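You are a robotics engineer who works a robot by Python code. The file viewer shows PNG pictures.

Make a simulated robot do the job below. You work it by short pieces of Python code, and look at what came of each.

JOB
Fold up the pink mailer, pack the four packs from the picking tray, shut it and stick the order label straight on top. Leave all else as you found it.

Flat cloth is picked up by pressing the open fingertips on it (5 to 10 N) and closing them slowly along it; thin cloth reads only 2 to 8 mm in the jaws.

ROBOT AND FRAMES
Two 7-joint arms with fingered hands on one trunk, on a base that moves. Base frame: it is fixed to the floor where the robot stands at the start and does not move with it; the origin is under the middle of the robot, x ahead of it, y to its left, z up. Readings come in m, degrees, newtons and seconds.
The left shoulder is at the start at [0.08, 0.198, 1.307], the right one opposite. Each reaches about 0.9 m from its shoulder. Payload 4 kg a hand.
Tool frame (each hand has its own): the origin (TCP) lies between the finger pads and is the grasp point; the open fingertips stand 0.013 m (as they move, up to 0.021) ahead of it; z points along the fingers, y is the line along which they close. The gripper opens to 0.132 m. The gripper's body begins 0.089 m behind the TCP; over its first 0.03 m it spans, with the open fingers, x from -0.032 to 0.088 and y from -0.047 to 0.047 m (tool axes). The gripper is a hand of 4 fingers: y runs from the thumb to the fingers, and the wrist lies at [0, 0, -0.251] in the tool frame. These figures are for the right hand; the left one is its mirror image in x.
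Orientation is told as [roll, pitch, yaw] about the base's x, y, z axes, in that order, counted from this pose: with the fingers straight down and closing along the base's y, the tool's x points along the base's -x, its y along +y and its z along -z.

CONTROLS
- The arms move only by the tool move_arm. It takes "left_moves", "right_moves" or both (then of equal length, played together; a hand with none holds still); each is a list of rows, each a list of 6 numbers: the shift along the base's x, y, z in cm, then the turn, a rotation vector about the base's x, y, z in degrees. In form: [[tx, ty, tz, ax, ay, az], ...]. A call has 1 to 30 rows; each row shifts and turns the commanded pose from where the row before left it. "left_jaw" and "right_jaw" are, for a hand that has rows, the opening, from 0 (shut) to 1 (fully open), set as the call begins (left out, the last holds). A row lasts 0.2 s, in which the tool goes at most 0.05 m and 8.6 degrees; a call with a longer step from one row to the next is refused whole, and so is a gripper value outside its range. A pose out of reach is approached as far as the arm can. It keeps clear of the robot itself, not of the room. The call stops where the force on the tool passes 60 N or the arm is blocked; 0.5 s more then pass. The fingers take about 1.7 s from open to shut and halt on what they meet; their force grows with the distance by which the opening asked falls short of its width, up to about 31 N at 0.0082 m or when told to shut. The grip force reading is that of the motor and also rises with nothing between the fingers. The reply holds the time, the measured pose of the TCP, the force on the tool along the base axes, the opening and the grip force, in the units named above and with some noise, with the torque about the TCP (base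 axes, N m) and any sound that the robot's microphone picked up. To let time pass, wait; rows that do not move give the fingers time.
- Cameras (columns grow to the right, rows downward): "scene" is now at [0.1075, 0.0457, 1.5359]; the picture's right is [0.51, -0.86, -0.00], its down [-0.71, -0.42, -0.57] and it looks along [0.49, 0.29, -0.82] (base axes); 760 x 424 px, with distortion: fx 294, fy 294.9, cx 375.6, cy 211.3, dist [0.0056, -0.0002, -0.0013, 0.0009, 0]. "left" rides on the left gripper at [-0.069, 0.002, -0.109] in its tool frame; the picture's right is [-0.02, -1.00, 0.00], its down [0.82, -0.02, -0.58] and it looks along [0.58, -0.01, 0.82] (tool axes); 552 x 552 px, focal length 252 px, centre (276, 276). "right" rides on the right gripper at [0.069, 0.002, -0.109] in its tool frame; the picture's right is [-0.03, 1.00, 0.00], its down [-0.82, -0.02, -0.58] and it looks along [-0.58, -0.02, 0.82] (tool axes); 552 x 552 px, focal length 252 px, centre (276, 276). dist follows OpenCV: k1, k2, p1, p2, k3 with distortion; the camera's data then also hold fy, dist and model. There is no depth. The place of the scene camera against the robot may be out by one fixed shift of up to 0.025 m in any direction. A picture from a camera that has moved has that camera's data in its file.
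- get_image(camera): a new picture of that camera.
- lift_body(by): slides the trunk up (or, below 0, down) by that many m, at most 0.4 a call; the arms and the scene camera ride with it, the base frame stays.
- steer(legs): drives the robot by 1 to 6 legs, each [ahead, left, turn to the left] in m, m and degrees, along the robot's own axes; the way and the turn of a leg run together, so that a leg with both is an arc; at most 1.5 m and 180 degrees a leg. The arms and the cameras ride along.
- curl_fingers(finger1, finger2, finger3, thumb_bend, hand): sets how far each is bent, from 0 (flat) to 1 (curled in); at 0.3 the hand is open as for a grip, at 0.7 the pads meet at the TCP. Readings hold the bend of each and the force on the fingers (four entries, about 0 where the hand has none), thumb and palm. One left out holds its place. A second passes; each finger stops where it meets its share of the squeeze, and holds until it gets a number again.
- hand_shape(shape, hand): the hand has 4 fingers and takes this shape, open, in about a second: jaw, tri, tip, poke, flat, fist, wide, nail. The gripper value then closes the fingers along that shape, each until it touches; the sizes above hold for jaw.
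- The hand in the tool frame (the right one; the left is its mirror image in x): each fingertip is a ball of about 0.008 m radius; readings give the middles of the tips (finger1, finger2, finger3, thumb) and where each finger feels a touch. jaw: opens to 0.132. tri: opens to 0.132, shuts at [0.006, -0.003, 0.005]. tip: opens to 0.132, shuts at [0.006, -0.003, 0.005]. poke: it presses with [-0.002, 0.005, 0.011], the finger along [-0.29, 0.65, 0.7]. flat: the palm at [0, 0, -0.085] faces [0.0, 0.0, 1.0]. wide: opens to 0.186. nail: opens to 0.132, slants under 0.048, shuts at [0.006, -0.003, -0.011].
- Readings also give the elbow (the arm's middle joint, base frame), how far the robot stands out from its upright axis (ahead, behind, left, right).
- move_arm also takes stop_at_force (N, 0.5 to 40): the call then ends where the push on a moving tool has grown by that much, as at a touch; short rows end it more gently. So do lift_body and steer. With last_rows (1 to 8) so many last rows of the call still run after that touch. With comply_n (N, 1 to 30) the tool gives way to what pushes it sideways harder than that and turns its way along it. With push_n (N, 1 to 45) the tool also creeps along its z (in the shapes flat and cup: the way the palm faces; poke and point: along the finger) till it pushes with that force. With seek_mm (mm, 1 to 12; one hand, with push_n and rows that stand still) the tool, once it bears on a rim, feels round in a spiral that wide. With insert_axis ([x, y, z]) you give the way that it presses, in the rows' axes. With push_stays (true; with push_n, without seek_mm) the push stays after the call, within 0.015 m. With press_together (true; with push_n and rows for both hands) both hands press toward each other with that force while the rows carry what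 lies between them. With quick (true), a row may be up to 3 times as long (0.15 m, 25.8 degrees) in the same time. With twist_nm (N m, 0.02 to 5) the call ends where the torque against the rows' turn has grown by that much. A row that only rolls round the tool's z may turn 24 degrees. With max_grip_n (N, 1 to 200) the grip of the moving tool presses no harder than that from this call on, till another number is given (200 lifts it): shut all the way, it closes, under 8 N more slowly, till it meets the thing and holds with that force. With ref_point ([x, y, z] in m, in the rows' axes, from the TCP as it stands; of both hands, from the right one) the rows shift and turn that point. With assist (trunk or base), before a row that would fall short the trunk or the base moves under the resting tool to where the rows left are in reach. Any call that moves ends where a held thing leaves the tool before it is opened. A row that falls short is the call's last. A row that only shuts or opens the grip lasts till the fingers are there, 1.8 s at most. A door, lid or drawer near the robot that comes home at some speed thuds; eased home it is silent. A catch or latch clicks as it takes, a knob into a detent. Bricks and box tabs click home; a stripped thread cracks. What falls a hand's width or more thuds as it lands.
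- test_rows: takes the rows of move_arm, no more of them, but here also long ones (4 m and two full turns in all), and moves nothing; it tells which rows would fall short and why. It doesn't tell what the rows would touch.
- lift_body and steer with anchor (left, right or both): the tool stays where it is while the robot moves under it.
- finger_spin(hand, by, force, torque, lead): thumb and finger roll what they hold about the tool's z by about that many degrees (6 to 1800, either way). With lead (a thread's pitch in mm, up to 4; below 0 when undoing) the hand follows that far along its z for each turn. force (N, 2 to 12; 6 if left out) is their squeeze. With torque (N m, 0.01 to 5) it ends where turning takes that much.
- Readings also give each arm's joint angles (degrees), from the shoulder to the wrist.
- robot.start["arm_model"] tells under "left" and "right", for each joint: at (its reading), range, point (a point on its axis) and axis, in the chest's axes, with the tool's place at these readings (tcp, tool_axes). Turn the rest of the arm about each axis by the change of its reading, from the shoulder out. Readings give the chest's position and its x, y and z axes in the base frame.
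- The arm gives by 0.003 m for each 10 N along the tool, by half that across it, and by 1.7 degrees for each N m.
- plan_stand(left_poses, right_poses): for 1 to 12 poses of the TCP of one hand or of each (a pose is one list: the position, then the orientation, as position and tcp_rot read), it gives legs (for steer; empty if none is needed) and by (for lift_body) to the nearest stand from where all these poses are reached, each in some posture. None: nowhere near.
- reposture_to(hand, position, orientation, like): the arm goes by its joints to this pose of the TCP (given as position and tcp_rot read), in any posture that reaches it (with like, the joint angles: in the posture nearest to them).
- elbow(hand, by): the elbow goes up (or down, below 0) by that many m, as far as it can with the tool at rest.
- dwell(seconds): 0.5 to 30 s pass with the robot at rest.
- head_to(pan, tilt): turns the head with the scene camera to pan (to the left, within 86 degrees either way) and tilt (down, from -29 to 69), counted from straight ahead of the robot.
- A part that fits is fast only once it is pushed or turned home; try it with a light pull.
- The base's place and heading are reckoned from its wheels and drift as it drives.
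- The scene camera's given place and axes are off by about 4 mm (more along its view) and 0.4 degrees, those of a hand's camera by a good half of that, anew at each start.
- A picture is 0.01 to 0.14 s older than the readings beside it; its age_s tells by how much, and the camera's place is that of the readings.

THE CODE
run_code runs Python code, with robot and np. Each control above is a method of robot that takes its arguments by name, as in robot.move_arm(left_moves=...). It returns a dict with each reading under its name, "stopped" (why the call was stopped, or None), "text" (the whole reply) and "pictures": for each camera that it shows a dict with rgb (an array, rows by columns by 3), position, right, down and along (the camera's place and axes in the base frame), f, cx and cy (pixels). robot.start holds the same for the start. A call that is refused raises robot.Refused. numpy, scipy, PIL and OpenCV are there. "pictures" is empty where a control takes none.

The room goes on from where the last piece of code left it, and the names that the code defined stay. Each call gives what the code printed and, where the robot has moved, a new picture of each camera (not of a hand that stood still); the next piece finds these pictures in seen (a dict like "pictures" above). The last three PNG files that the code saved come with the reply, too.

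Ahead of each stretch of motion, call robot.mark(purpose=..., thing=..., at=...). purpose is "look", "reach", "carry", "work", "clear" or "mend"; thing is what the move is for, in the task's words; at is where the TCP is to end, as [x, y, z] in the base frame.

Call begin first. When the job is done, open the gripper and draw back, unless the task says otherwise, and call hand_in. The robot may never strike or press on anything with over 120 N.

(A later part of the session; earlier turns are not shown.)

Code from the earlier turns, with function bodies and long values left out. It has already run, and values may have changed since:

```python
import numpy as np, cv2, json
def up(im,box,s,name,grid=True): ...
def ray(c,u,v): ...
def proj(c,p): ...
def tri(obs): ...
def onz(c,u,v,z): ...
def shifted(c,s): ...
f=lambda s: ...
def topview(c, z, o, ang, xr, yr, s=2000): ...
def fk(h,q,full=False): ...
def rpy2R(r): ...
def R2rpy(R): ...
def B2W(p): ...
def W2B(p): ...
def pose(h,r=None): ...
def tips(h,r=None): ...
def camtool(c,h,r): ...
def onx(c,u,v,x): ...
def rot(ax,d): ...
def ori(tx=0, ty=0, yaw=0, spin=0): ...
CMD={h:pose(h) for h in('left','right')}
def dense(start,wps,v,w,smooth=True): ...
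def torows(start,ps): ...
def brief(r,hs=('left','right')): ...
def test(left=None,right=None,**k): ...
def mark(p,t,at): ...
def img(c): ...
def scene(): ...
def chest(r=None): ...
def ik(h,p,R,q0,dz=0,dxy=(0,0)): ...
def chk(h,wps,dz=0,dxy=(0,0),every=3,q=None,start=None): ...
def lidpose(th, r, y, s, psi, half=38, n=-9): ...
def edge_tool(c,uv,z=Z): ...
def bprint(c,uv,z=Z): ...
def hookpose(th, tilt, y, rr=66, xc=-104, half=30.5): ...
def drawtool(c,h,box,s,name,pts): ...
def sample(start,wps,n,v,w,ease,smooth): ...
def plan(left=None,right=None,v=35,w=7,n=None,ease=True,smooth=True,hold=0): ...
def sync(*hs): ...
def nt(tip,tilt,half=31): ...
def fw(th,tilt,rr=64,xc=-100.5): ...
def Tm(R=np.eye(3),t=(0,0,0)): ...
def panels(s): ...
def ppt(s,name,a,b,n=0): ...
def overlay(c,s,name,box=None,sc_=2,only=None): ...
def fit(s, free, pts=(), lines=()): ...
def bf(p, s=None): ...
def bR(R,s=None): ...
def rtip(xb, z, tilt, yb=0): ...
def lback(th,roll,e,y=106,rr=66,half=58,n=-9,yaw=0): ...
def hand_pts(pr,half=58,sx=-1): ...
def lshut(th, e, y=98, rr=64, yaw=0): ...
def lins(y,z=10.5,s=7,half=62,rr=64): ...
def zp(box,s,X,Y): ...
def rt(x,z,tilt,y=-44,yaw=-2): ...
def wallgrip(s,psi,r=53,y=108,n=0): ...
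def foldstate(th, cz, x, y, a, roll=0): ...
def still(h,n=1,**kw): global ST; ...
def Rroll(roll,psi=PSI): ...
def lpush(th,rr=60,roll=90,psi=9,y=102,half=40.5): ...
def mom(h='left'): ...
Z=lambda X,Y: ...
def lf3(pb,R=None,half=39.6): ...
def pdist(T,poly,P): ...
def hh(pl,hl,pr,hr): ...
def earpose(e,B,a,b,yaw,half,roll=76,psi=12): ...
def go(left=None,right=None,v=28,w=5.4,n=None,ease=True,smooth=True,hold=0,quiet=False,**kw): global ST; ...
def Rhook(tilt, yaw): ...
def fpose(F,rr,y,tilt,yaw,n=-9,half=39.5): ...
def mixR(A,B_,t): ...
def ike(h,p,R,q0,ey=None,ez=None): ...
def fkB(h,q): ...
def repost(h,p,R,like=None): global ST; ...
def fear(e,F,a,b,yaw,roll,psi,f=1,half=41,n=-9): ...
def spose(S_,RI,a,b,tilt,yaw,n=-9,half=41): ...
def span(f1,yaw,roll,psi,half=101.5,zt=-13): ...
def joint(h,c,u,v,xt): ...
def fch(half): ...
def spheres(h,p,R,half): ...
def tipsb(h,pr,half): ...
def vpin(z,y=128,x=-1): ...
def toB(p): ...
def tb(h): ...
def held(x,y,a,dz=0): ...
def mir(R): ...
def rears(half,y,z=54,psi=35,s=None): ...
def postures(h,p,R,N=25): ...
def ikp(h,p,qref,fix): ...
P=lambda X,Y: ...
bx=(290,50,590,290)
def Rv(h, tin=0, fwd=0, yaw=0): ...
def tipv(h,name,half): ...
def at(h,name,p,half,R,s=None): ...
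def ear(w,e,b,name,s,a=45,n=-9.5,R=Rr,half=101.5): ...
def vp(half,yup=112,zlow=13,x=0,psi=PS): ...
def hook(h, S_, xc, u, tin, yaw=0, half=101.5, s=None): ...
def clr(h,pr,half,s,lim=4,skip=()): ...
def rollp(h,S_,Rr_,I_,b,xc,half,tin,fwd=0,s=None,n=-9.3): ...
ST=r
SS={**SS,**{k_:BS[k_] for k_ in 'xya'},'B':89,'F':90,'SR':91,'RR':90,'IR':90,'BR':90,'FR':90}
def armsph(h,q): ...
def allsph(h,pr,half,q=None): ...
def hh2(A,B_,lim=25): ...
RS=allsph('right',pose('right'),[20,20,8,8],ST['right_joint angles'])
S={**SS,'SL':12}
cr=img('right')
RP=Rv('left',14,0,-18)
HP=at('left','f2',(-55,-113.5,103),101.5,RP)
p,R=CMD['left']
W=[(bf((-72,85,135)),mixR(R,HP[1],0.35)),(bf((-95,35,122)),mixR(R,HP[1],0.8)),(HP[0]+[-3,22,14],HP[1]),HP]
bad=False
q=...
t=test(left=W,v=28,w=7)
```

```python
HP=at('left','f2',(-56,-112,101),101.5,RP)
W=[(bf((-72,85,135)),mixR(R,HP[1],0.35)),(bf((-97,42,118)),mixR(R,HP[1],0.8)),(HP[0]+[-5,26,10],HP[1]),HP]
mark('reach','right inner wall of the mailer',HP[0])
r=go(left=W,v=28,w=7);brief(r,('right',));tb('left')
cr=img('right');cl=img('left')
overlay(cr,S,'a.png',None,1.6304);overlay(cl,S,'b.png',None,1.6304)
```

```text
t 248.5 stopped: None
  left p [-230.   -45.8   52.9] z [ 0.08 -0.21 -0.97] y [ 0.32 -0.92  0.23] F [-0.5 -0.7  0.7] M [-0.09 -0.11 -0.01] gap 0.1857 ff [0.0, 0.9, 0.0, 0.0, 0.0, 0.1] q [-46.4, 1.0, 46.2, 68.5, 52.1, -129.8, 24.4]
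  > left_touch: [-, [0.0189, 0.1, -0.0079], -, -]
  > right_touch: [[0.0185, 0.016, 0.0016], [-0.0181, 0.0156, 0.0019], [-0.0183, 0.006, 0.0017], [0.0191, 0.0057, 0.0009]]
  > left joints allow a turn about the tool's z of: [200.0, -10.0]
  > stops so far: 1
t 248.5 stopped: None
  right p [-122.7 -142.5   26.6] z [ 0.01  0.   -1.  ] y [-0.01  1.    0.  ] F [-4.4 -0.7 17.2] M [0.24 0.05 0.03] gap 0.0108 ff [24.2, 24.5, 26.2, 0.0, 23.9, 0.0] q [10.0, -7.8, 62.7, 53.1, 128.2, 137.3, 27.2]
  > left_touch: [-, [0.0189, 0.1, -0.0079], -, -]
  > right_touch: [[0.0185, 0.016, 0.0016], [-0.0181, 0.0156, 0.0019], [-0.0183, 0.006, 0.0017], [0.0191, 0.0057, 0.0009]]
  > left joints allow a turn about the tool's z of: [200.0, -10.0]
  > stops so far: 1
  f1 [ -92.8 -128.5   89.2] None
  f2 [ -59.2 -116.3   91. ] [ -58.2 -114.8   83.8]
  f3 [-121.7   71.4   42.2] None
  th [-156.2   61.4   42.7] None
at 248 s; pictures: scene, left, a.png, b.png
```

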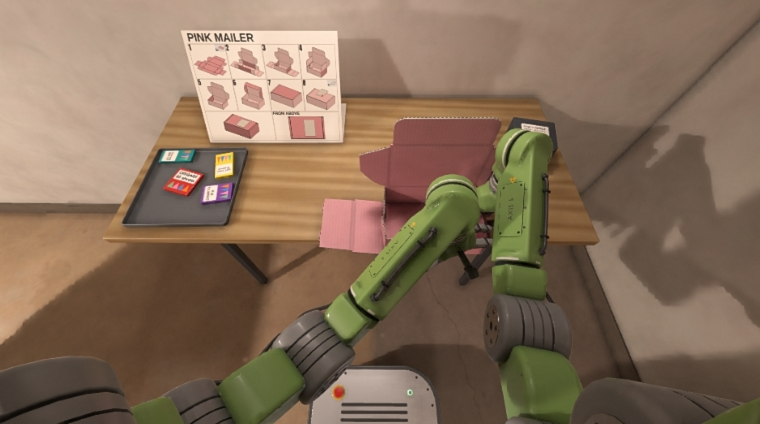

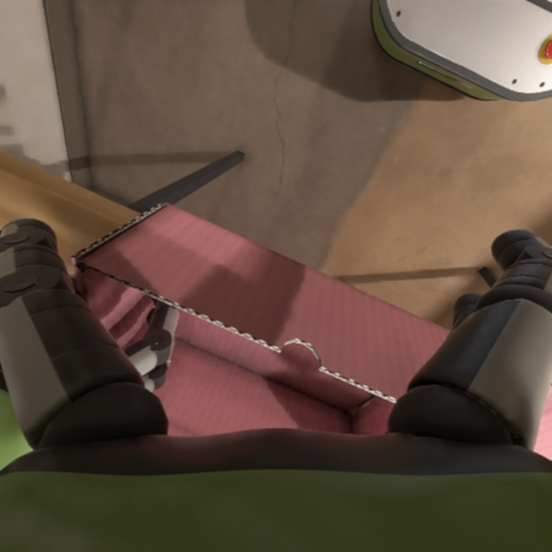

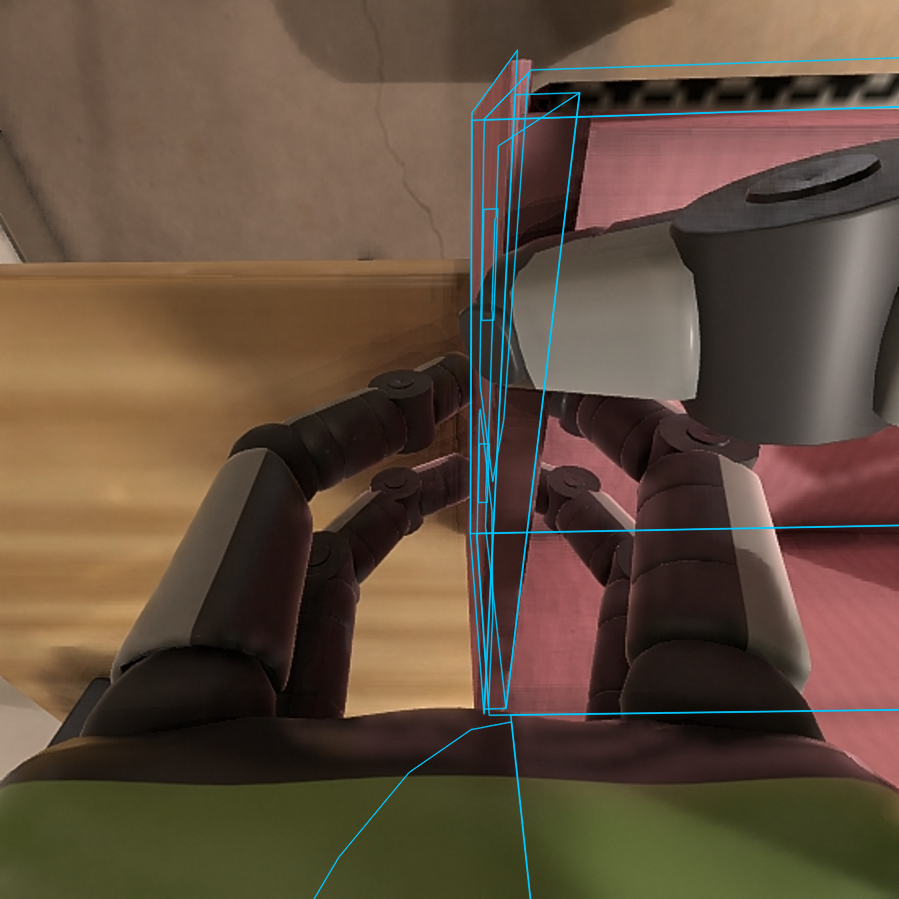

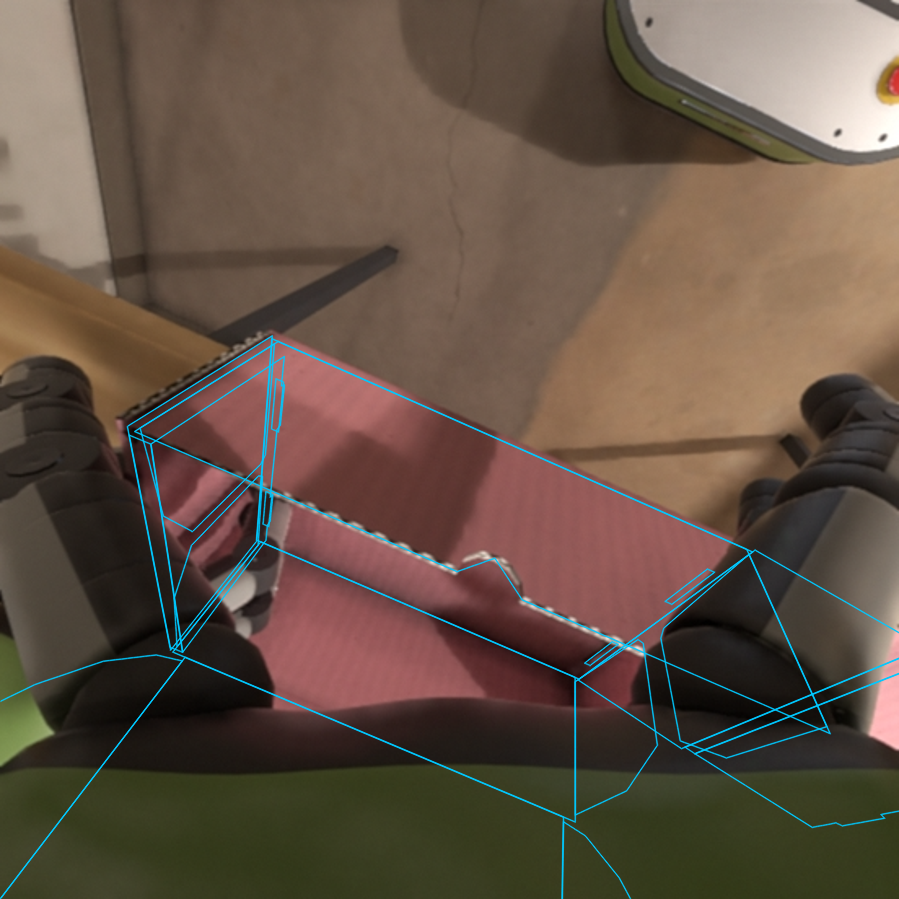

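```python
sync('left');p,R=CMD['left'];pr_=CMD['right']
mark('work','right inner wall of the mailer',p+[0,4,-8])
r=go(left=[(p+[2,4,0],R),(p+[2,6,-15],R)],right=[(pr_[0]+[0,0,-2],pr_[1])],n=6,ease=False,hold=2,right_jaw=0.0,max_grip_n=20);tb('left');tb('right')
cr=img('right');cl=img('left')
overlay(cr,S,'a.png',None,1.6304);overlay(cl,S,'b.png',None,1.6304)
```

```text
t 250.6 stopped: None
  left p [-228.1  -37.3   39.9] z [ 0.09 -0.24 -0.97] y [ 0.32 -0.91  0.25] F [-0.6  4.2  6.2] M [-0.68 -0.34  0.08] gap 0.1857 ff [0.0, 7.0, 0.0, 0.1, 0.0, 0.0] q [-45.3, -0.5, 44.4, 71.7, 51.2, -127.6, 22.2]
  right p [-122.6 -142.8   26.5] z [ 0.01  0.   -1.  ] y [-0.01  1.    0.  ] F [-4.4 -3.6 20.8] M [0.26 0.09 0.05] gap 0.0108 ff [14.6, 15.1, 17.3, 0.1, 15.8, 0.1] q [10.1, -7.7, 63.3, 52.8, 127.8, 137.9, 26.7]
  > left_mean force: [-2.52, 2.71, 7.01]
  > left_touch: [-, [0.0188, 0.1099, -0.0121], -, -]
  > right_mean force: [-2.38, -4.46, 19.73]
  > right_touch: [[0.0181, 0.0165, 0.0016], [-0.0182, 0.0164, 0.0016], [-0.0183, 0.0052, 0.0012], [0.0194, 0.0075, 0.0008]]
  > left joints allow a turn about the tool's z of: [200.0, -160.0]
  > right joints allow a turn about the tool's z of: [160.0, -210.0]
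  > stops so far: 1
  f1 [ -91.  -119.1   78.5] None
  f2 [ -56.9 -109.    81.5] [ -53.8 -113.6   79.7]
  f3 [-119.8   79.7   26.7] None
  th [-154.2   69.6   27.2] None
  f1 [ -18.5 -108.8   24.3] [ -18.5 -112.4   24.7]
  f2 [  17.3 -108.6   24.1] [  17.8 -112.5   25.1]
  f3 [  17.3 -127.3   25.8] [  17.9 -123.7   25.5]
  th [ -19.1 -127.    24.9] [ -19.8 -121.4   25.5]
at 251 s; pictures: scene, left, a.png, b.png
```

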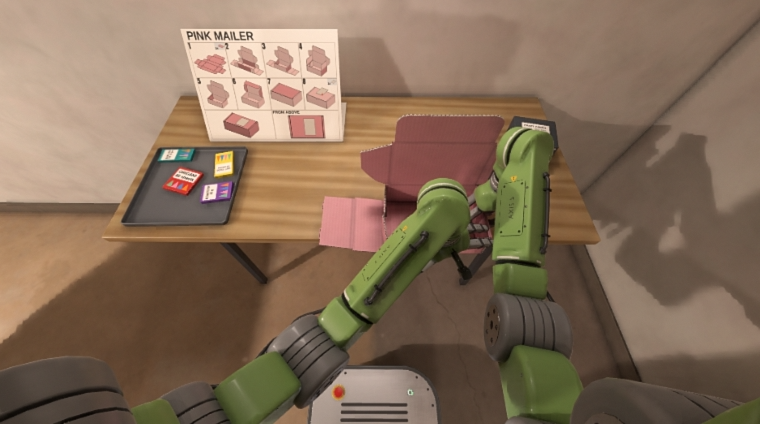

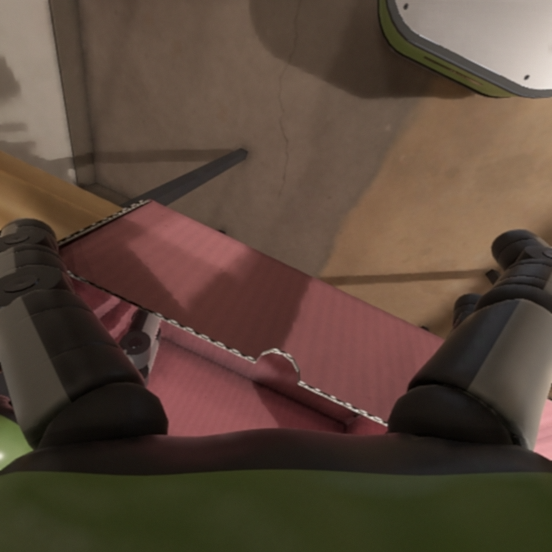

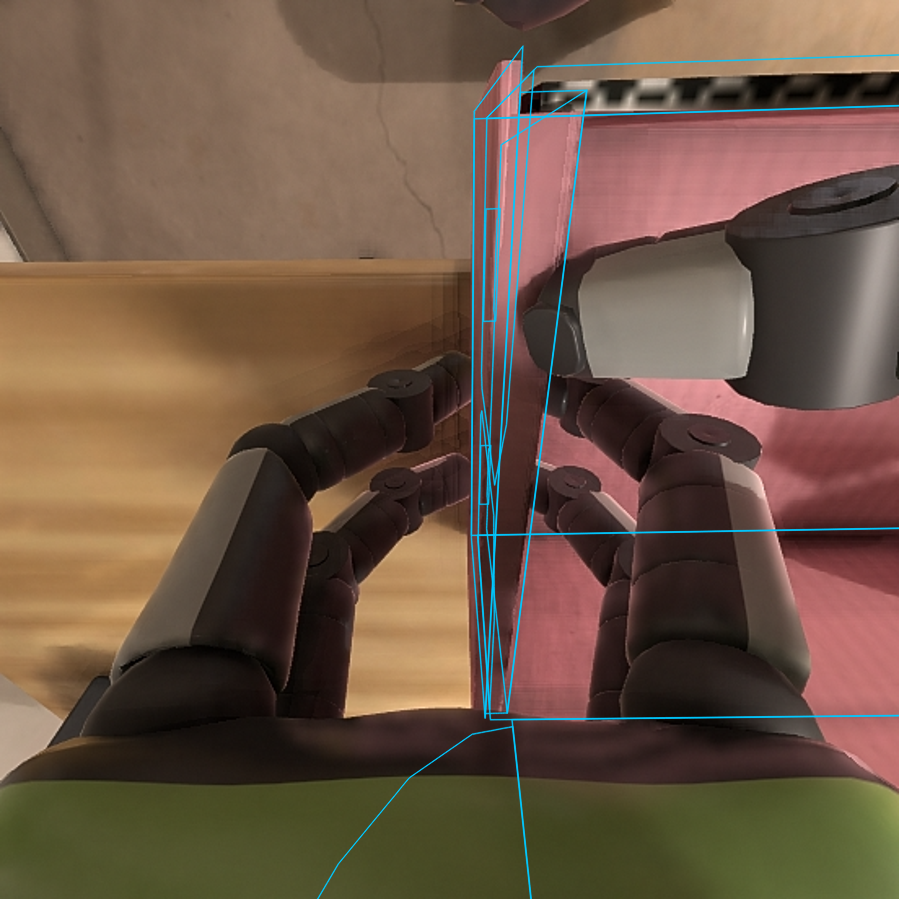

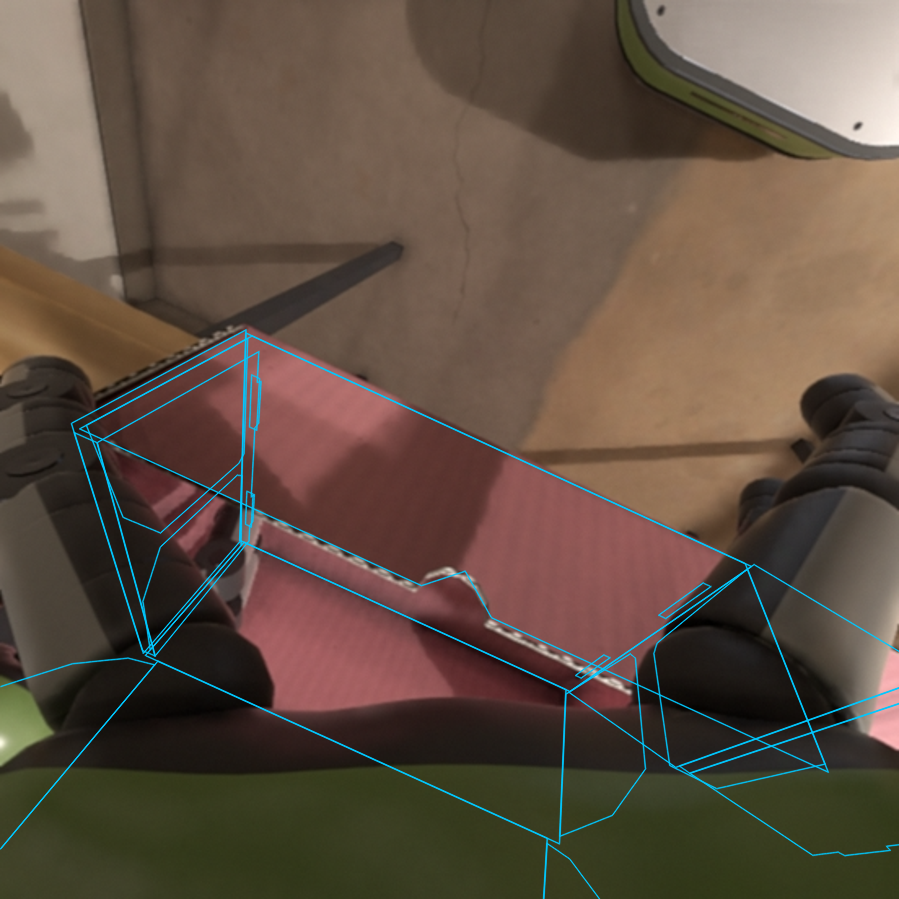

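```python
p,R=CMD['left']
r=go(left=[(p+[0,-1,11],R),(p+[0,-7,12],R),(p+[0,-8,-6],R)],n=8,ease=False,hold=2,smooth=False);brief(r,('right',));tb('left');tb('right')
cr=img('right');cl=img('left')
overlay(cr,S,'a.png',None,1.6304)
```

```text
t 253.1 stopped: None
  left p [-226.7  -47.5   38.8] z [ 0.11 -0.25 -0.96] y [ 0.32 -0.91  0.27] F [-0.4  3.7 10.7] M [-1.2  -0.66  0.1 ] gap 0.1857 ff [0.0, 14.4, 0.1, 0.0, 0.0, 0.0] q [-45.9, 0.4, 43.4, 71.3, 49.5, -124.7, 20.9]
  > left_mean force: [-2.96, 3.71, 11.2]
  > left_touch: [-, [0.0193, 0.1088, -0.0113], -, -]
  > right_mean force: [0.22, -7.57, 18.97]
  > right_touch: [[0.0179, 0.0151, 0.0015], [-0.0173, 0.0154, 0.0024], [-0.0188, 0.005, 0.0007], [0.0191, 0.0058, 0.0007]]
  > left joints allow a turn about the tool's z of: [200.0, -160.0]
  > stops so far: 1
t 253.1 stopped: None
  right p [-122.2 -143.5   28. ] z [ 0.01  0.   -1.  ] y [-0.02  1.   -0.  ] F [-2.  -6.4 18. ] M [0.21 0.05 0.05] gap 0.0109 ff [13.4, 14.8, 16.6, 0.0, 16.2, 0.1] q [10.2, -7.6, 63.2, 52.7, 127.7, 137.7, 26.7]
  > left_mean force: [-2.96, 3.71, 11.2]
  > left_touch: [-, [0.0193, 0.1088, -0.0113], -, -]
  > right_mean force: [0.22, -7.57, 18.97]
  > right_touch: [[0.0179, 0.0151, 0.0015], [-0.0173, 0.0154, 0.0024], [-0.0188, 0.005, 0.0007], [0.0191, 0.0058, 0.0007]]
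  > left joints allow a turn about the tool's z of: [200.0, -160.0]
  > stops so far: 1
  f1 [ -90.  -128.6   79.4] None
  f2 [ -56.1 -117.6   80.6] [ -52.6 -122.1   79.8]
  f3 [-118.4   69.1   23.6] None
  th [-152.9   59.    23.8] None
  f1 [ -17.4 -109.5   27. ] [ -17.9 -114.5   26.3]
  f2 [  17.6 -109.4   26.4] [  17.3 -114.1   25.8]
  f3 [  17.7 -127.9   27.3] [  18.8 -124.5   27.5]
  th [ -18.  -128.2   26. ] [ -19.1 -123.8   27.1]
at 253 s; pictures: scene, left, a.png
```

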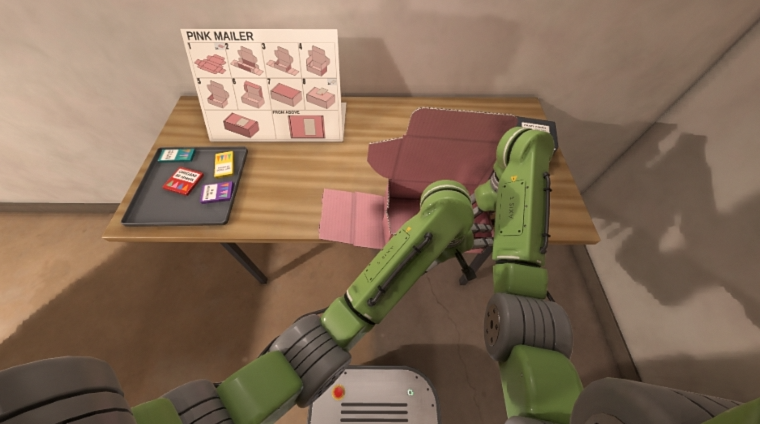

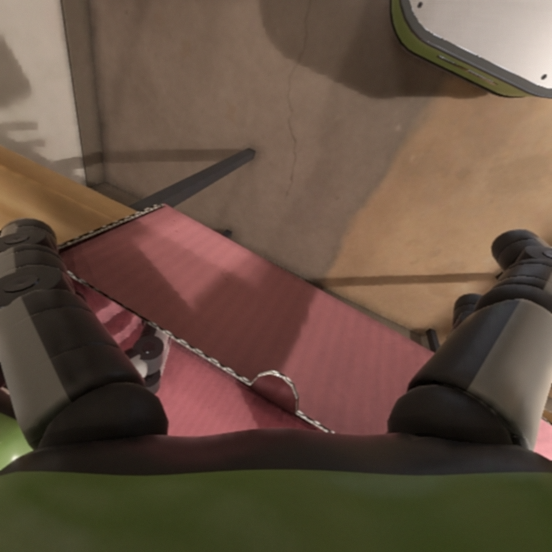

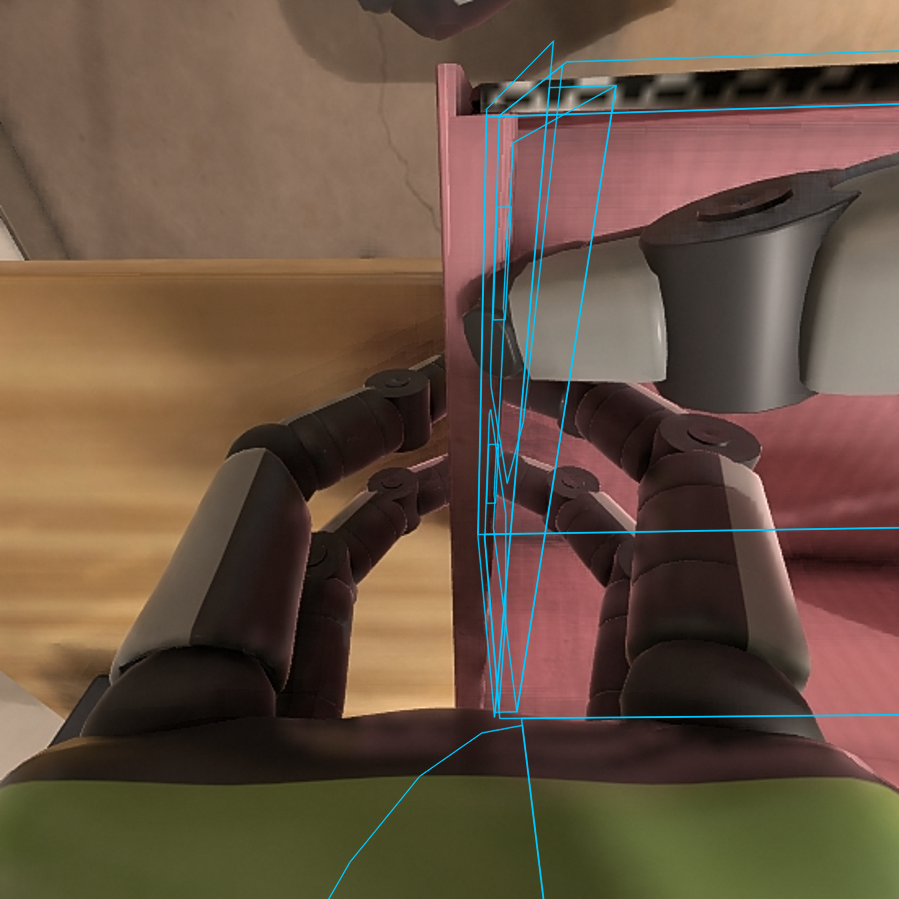

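```python
p,R=CMD['left']
mark('mend','right inner wall of the mailer',p+[0,2,30])
r=go(left=[(p+[0,4,10],R),(p+[0,4,28],R)],n=5,ease=False,hold=1);brief(r,('right',));tb('left');tb('right')
cr=img('right');sc=scene()
overlay(cr,S,'a.png',None,1.6304);overlay(sc,S,'b.png',bx,4);up(cr['rgb'],(250,20,400,200),6,'c.png',False)
```

```text
t 254.4 stopped: None
  left p [-226.3  -42.5   59.2] z [ 0.08 -0.21 -0.97] y [ 0.32 -0.92  0.23] F [-0.2  0.2  0.7] M [0.02 0.   0.03] gap 0.1853 ff [0.1, 0.0, 0.0, 0.0, 0.0, 0.0] q [-45.9, 0.9, 48.0, 68.1, 53.8, -132.3, 25.8]
  > right_touch: [[0.0184, 0.0166, 0.002], [-0.0177, 0.0154, 0.0023], [-0.0179, 0.0058, 0.0016], [0.019, 0.0056, 0.001]]
  > left joints allow a turn about the tool's z of: [210.0, -10.0]
  > stops so far: 1
t 254.4 stopped: None
  right p [-122.7 -141.7   27.4] z [ 0.01  0.   -1.  ] y [-0.02  1.    0.  ] F [-4.1 -0.8 20.4] M [0.23 0.07 0.07] gap 0.0112 ff [14.7, 15.7, 15.3, 0.0, 15.4, 0.0] q [9.9, -7.8, 63.3, 52.7, 127.7, 138.0, 26.7]
  > right_touch: [[0.0184, 0.0166, 0.002], [-0.0177, 0.0154, 0.0023], [-0.0179, 0.0058, 0.0016], [0.019, 0.0056, 0.001]]
  > left joints allow a turn about the tool's z of: [210.0, -10.0]
  > stops so far: 1
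  f1 [ -89.  -125.1   95.5] None
  f2 [ -55.1 -111.3   93.5] None
  f3 [-118.    74.8   48.4] None
  th [-152.5   64.7   49. ] None
  f1 [ -18.3 -106.4   25. ] [ -18.9 -111.2   25.2]
  f2 [  17.1 -107.6   25.8] [  17.2 -112.3   25.3]
  f3 [  17.2 -126.1   26.7] [  17.4 -121.9   26. ]
  th [ -19.7 -127.    25.6] [ -19.5 -122.2   26.2]
at 254 s; pictures: scene, left, a.png, b.png, c.png
```

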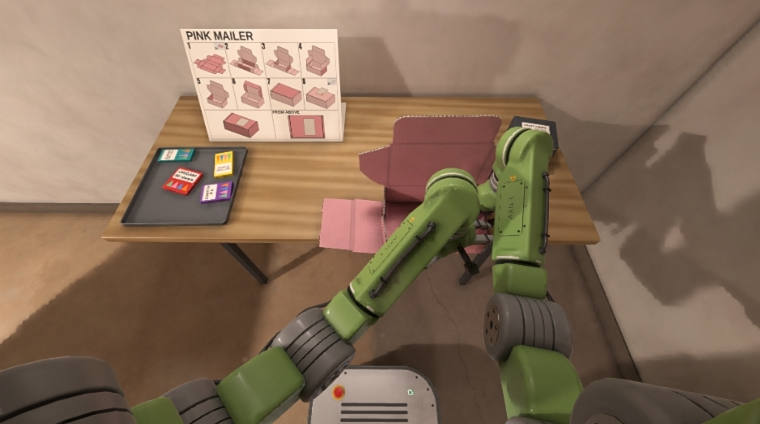

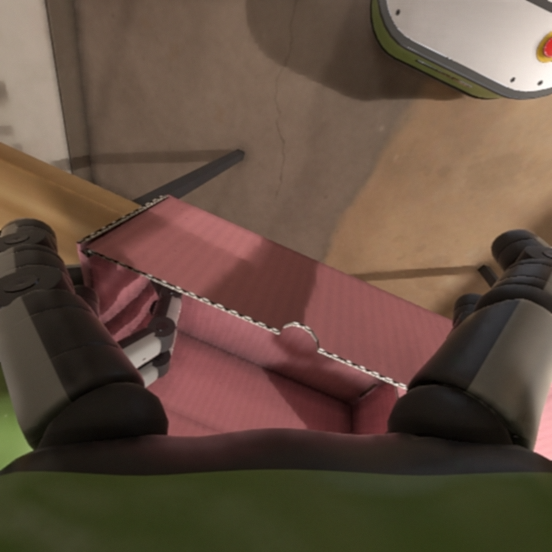

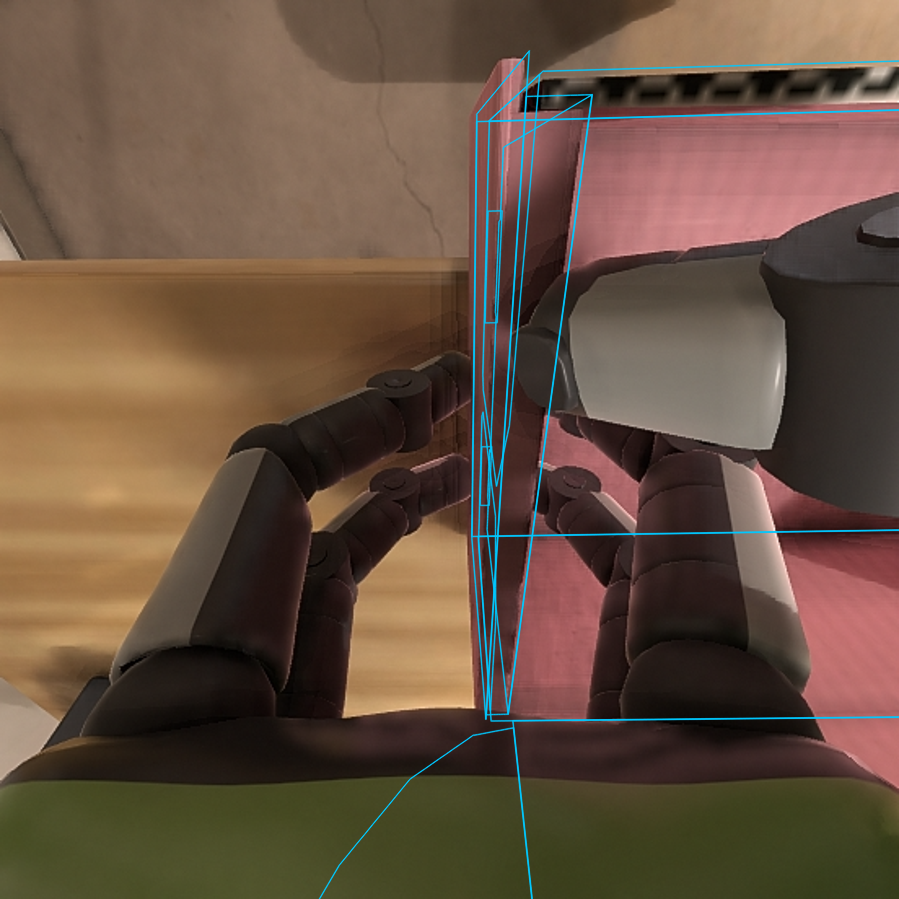

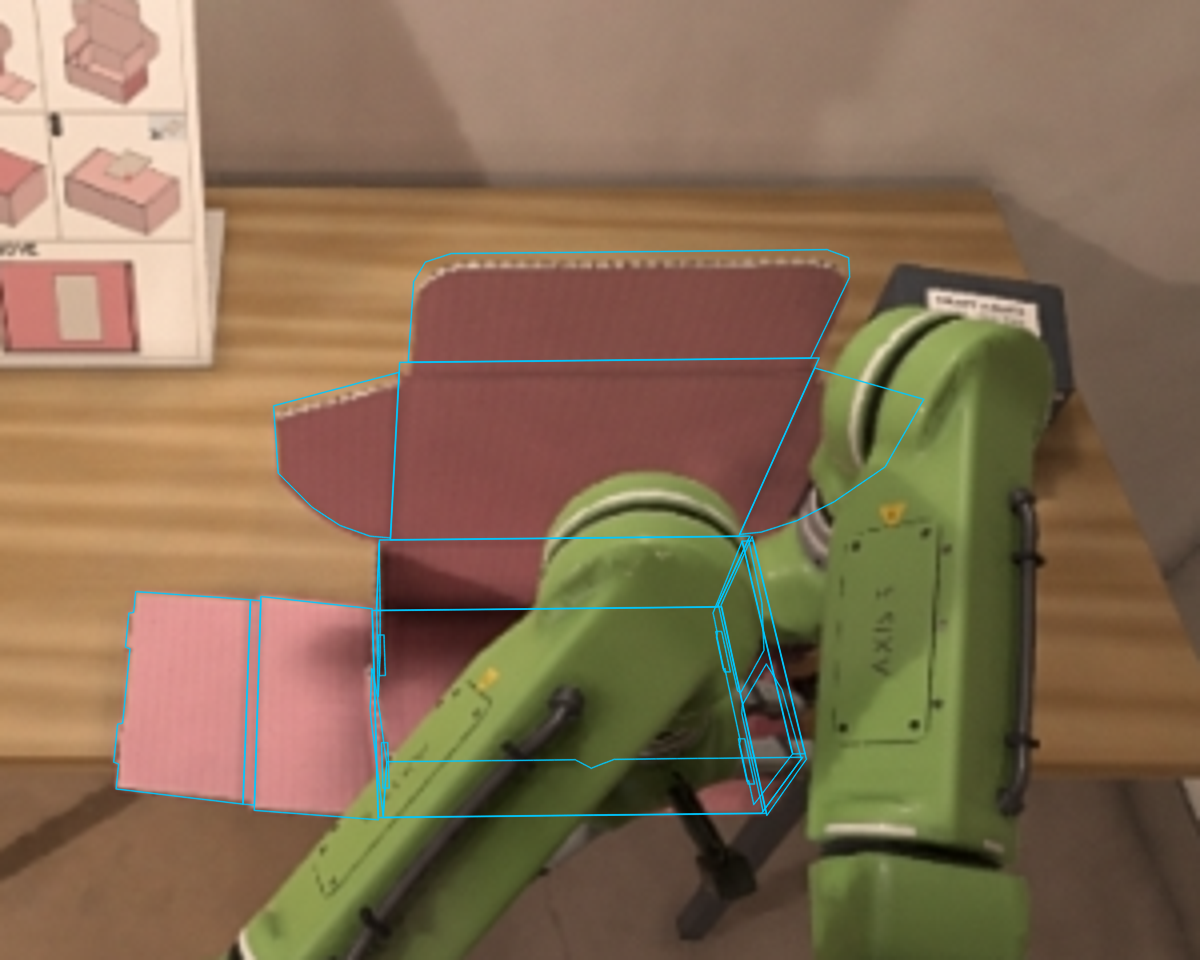

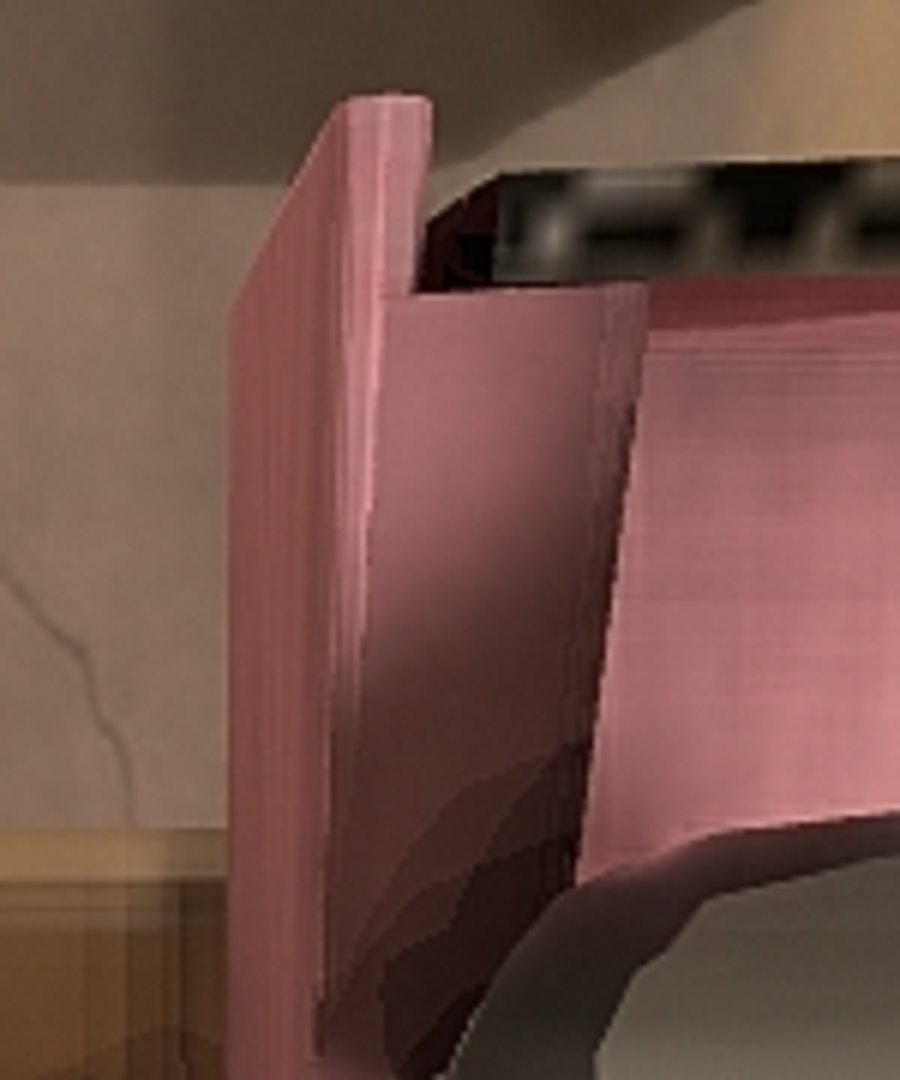

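```python
p,R=CMD['left']
mark('work','right inner wall of the mailer',p+[0,-5,-10])
r=go(left=[(p+[1,-5,0],R),(p+[1,-5,-9],R)],n=5,ease=False,hold=2,smooth=False);brief(r,('right',));tb('left')
cr=img('right')
overlay(cr,S,'a.png',None,1.6304)
```

```text
t 256.1 stopped: None
  left p [-225.2  -47.1   51.3] z [ 0.08 -0.21 -0.97] y [ 0.32 -0.92  0.23] F [-0.5  0.2  0.3] M [-0.07 -0.04  0.  ] gap 0.1859 ff [0.0, 0.9, 0.0, 0.1, 0.0, 0.0] q [-46.2, 1.8, 46.4, 67.7, 52.3, -130.1, 24.4]
  > left_mean force: [0.53, -0.3, 0.53]
  > left_touch: [-, [0.0195, 0.1, -0.0077], -, -]
  > right_mean force: [-3.25, -1.64, 20.23]
  > right_touch: [[0.0183, 0.0156, 0.0015], [-0.0179, 0.0155, 0.0025], [-0.0188, 0.006, 0.0013], [0.0189, 0.0059, 0.0012]]
  > left joints allow a turn about the tool's z of: [200.0, -10.0]
  > stops so far: 1
t 256.1 stopped: None
  right p [-122.7 -141.7   27.4] z [ 0.01  0.   -1.  ] y [-0.02  1.    0.  ] F [-3.7 -0.1 19.2] M [0.19 0.06 0.07] gap 0.0112 ff [14.7, 15.7, 15.3, 0.0, 15.4, 0.1] q [9.9, -7.7, 63.3, 52.8, 127.7, 138.0, 26.7]
  > left_mean force: [0.53, -0.3, 0.53]
  > left_touch: [-, [0.0195, 0.1, -0.0077], -, -]
  > right_mean force: [-3.25, -1.64, 20.23]
  > right_touch: [[0.0183, 0.0156, 0.0015], [-0.0179, 0.0155, 0.0025], [-0.0188, 0.006, 0.0013], [0.0189, 0.0059, 0.0012]]
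  > left joints allow a turn about the tool's z of: [200.0, -10.0]
  > stops so far: 1
  f1 [ -88.  -129.8   87.6] None
  f2 [ -53.3 -117.9   88.8] [ -52.8 -116.    82. ]
  f3 [-116.9   70.1   40.6] None
  th [-151.4   60.1   41.1] None
at 256 s; pictures: scene, left, a.png
```

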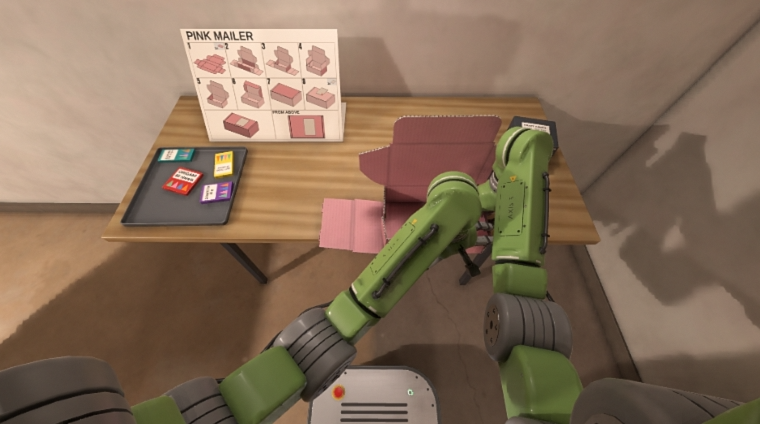

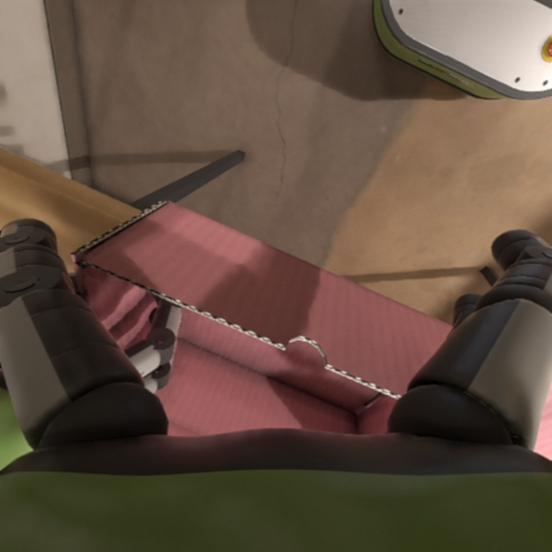

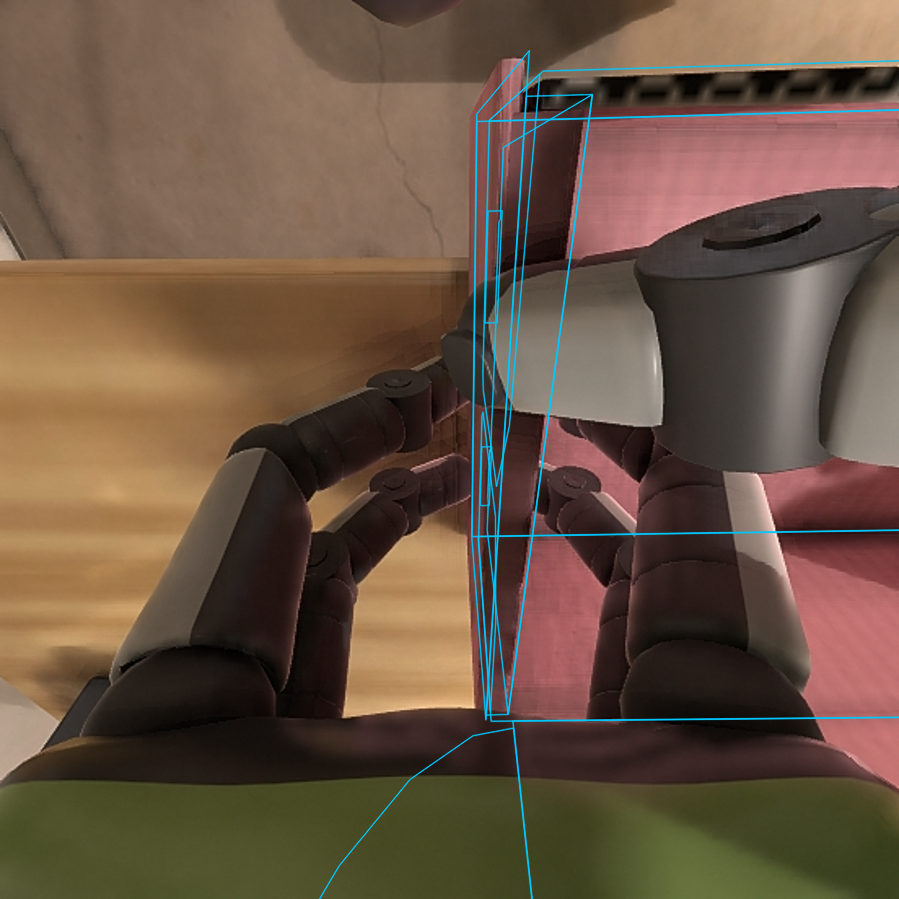

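```python
p,R=CMD['left']
r=go(left=[(p+[0,1.5,-3],R),(p+[0,1.5,-19],R)],n=6,ease=False,hold=2,smooth=False);brief(r,('right',));tb('left');tb('right')
cr=img('right')
overlay(cr,S,'a.png',None,1.6304)
```

```text
t 258.2 stopped: None
  left p [-224.6  -48.1   41.7] z [ 0.11 -0.26 -0.96] y [ 0.31 -0.91  0.28] F [-0.1 -0.3 16.2] M [-1.26 -0.78 -0.08] gap 0.1859 ff [0.0, 15.1, 0.0, 0.0, 0.0, 0.0] q [-45.8, 0.0, 44.2, 71.0, 49.3, -124.3, 20.3]
  > left_mean force: [-0.47, -0.46, 15.48]
  > left_touch: [-, [0.019, 0.1012, -0.0106], -, -]
  > right_mean force: [-0.26, -1.32, 18.23]
  > right_touch: [[0.0174, 0.0155, 0.0028], [-0.0177, 0.0159, 0.0019], [-0.0182, 0.0059, 0.0011], [0.0187, 0.0064, 0.0013]]
  > left joints allow a turn about the tool's z of: [200.0, -160.0]
  > stops so far: 1
t 258.2 stopped: None
  right p [-122.9 -141.6   27.5] z [ 0.01  0.   -1.  ] y [-0.02  1.    0.  ] F [-0.7 -1.6 19. ] M [0.22 0.08 0.04] gap 0.0112 ff [14.3, 15.2, 15.2, 0.0, 15.5, 0.0] q [9.9, -7.6, 63.1, 52.7, 127.8, 137.8, 26.9]
  > left_mean force: [-0.47, -0.46, 15.48]
  > left_touch: [-, [0.019, 0.1012, -0.0106], -, -]
  > right_mean force: [-0.26, -1.32, 18.23]
  > right_touch: [[0.0174, 0.0155, 0.0028], [-0.0177, 0.0159, 0.0019], [-0.0182, 0.0059, 0.0011], [0.0187, 0.0064, 0.0013]]
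  > left joints allow a turn about the tool's z of: [200.0, -160.0]
  > stops so far: 1
  f1 [ -88.7 -128.9   83.2] None
  f2 [ -54.  -117.3   85.6] [ -53.8 -115.9   81. ]
  f3 [-115.7   68.5   25.5] None
  th [-150.2   58.6   25.6] None
  f1 [ -18.5 -106.2   25.1] [ -18.1 -112.1   24.5]
  f2 [  17.3 -106.4   26. ] [  17.  -111.6   25.8]
  f3 [  17.  -125.9   26.8] [  17.5 -121.6   26.6]
  th [ -19.8 -126.9   25.7] [ -19.4 -121.2   26. ]
at 258 s; pictures: scene, left, a.png
```

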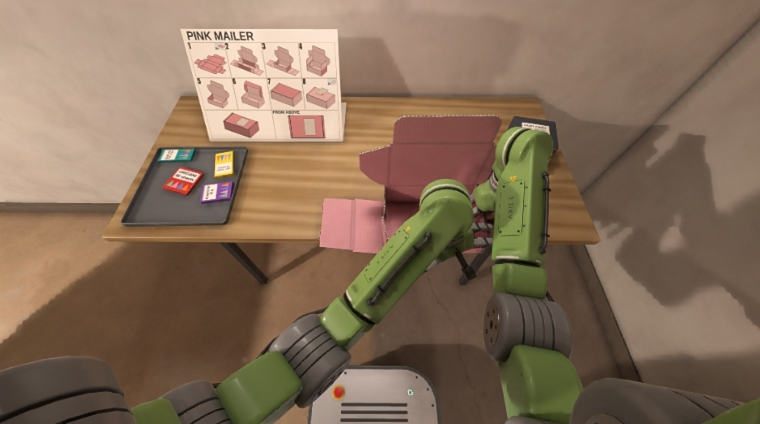

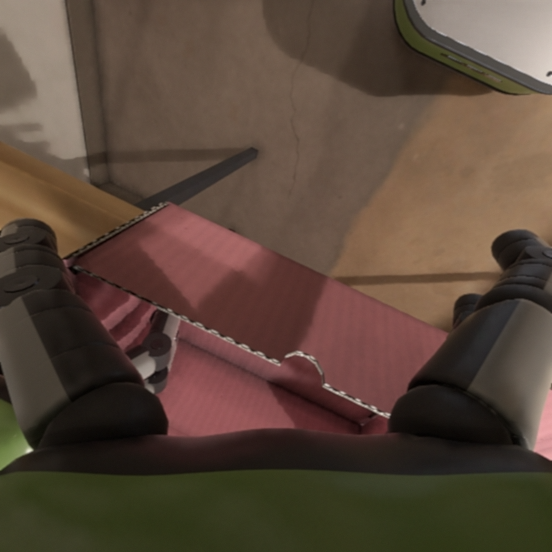

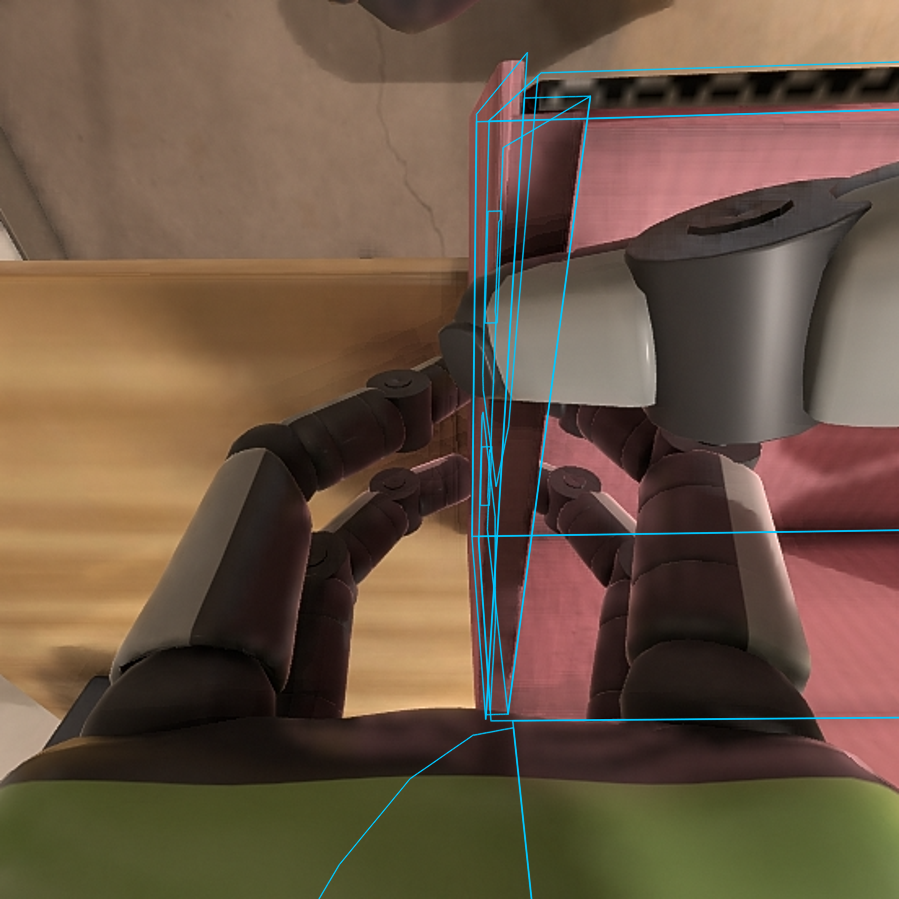

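```python
pr_=CMD['right']
r=go(right=[(pr_[0]+[0,0,0.01],pr_[1])],n=1,ease=False,hold=4,right_jaw=0.0,max_grip_n=11);brief(r,('left',));tb('left');tb('right')
cr=img('right')
overlay(cr,S,'a.png',None,1.6304)
```

```text
t 259.3 stopped: None
  right p [-123.5 -141.5   26.3] z [ 0.01 -0.   -1.  ] y [-0.01  1.   -0.  ] F [ 0.6 -2.  15.1] M [ 0.14 -0.02  0.  ] gap 0.0113 ff [6.0, 7.0, 8.8, 0.0, 6.3, 0.1] q [10.0, -7.7, 62.9, 53.0, 128.0, 137.5, 27.2]
  > left_mean force: [-0.11, -0.38, 16.07]
  > left_touch: [-, [0.019, 0.102, -0.009], -, -]
  > right_mean force: [-0.23, -1.96, 17.34]
  > right_touch: [[0.0185, 0.0168, 0.0018], [-0.0182, 0.016, 0.0026], [-0.0174, 0.007, 0.0007], [0.0196, 0.0064, 0.0008]]
  > right joints allow a turn about the tool's z of: [160.0, -210.0]
  > heard: click, click
  > stops so far: 1
t 259.3 stopped: None
  left p [-225.3  -49.    41.8] z [ 0.11 -0.26 -0.96] y [ 0.31 -0.91  0.29] F [ 0.2 -1.5 17.7] M [-1.38 -0.79 -0.06] gap 0.1859 ff [0.1, 17.0, 0.0, 0.1, 0.1, 0.0] q [-45.8, -0.1, 44.3, 71.2, 49.3, -124.1, 20.2]
  > left_mean force: [-0.11, -0.38, 16.07]
  > left_touch: [-, [0.019, 0.102, -0.009], -, -]
  > right_mean force: [-0.23, -1.96, 17.34]
  > right_touch: [[0.0185, 0.0168, 0.0018], [-0.0182, 0.016, 0.0026], [-0.0174, 0.007, 0.0007], [0.0196, 0.0064, 0.0008]]
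  > right joints allow a turn about the tool's z of: [160.0, -210.0]
  > heard: click, click
  > stops so far: 1
  f1 [ -89.6 -129.7   83.5] None
  f2 [ -55.5 -117.8   84. ] [ -54.2 -118.    79.9]
  f3 [-116.2   67.6   25.4] None
  th [-150.8   57.7   25.6] None
  f1 [ -19.3 -105.2   23.9] [ -19.7 -110.6   24.2]
  f2 [  16.  -105.7   23.2] [  17.  -111.5   23.9]
  f3 [  16.5 -125.9   25.6] [  16.2 -120.5   25.8]
  th [ -20.4 -126.6   24.5] [ -20.8 -121.    25.2]
at 259 s; pictures: scene, a.png
```

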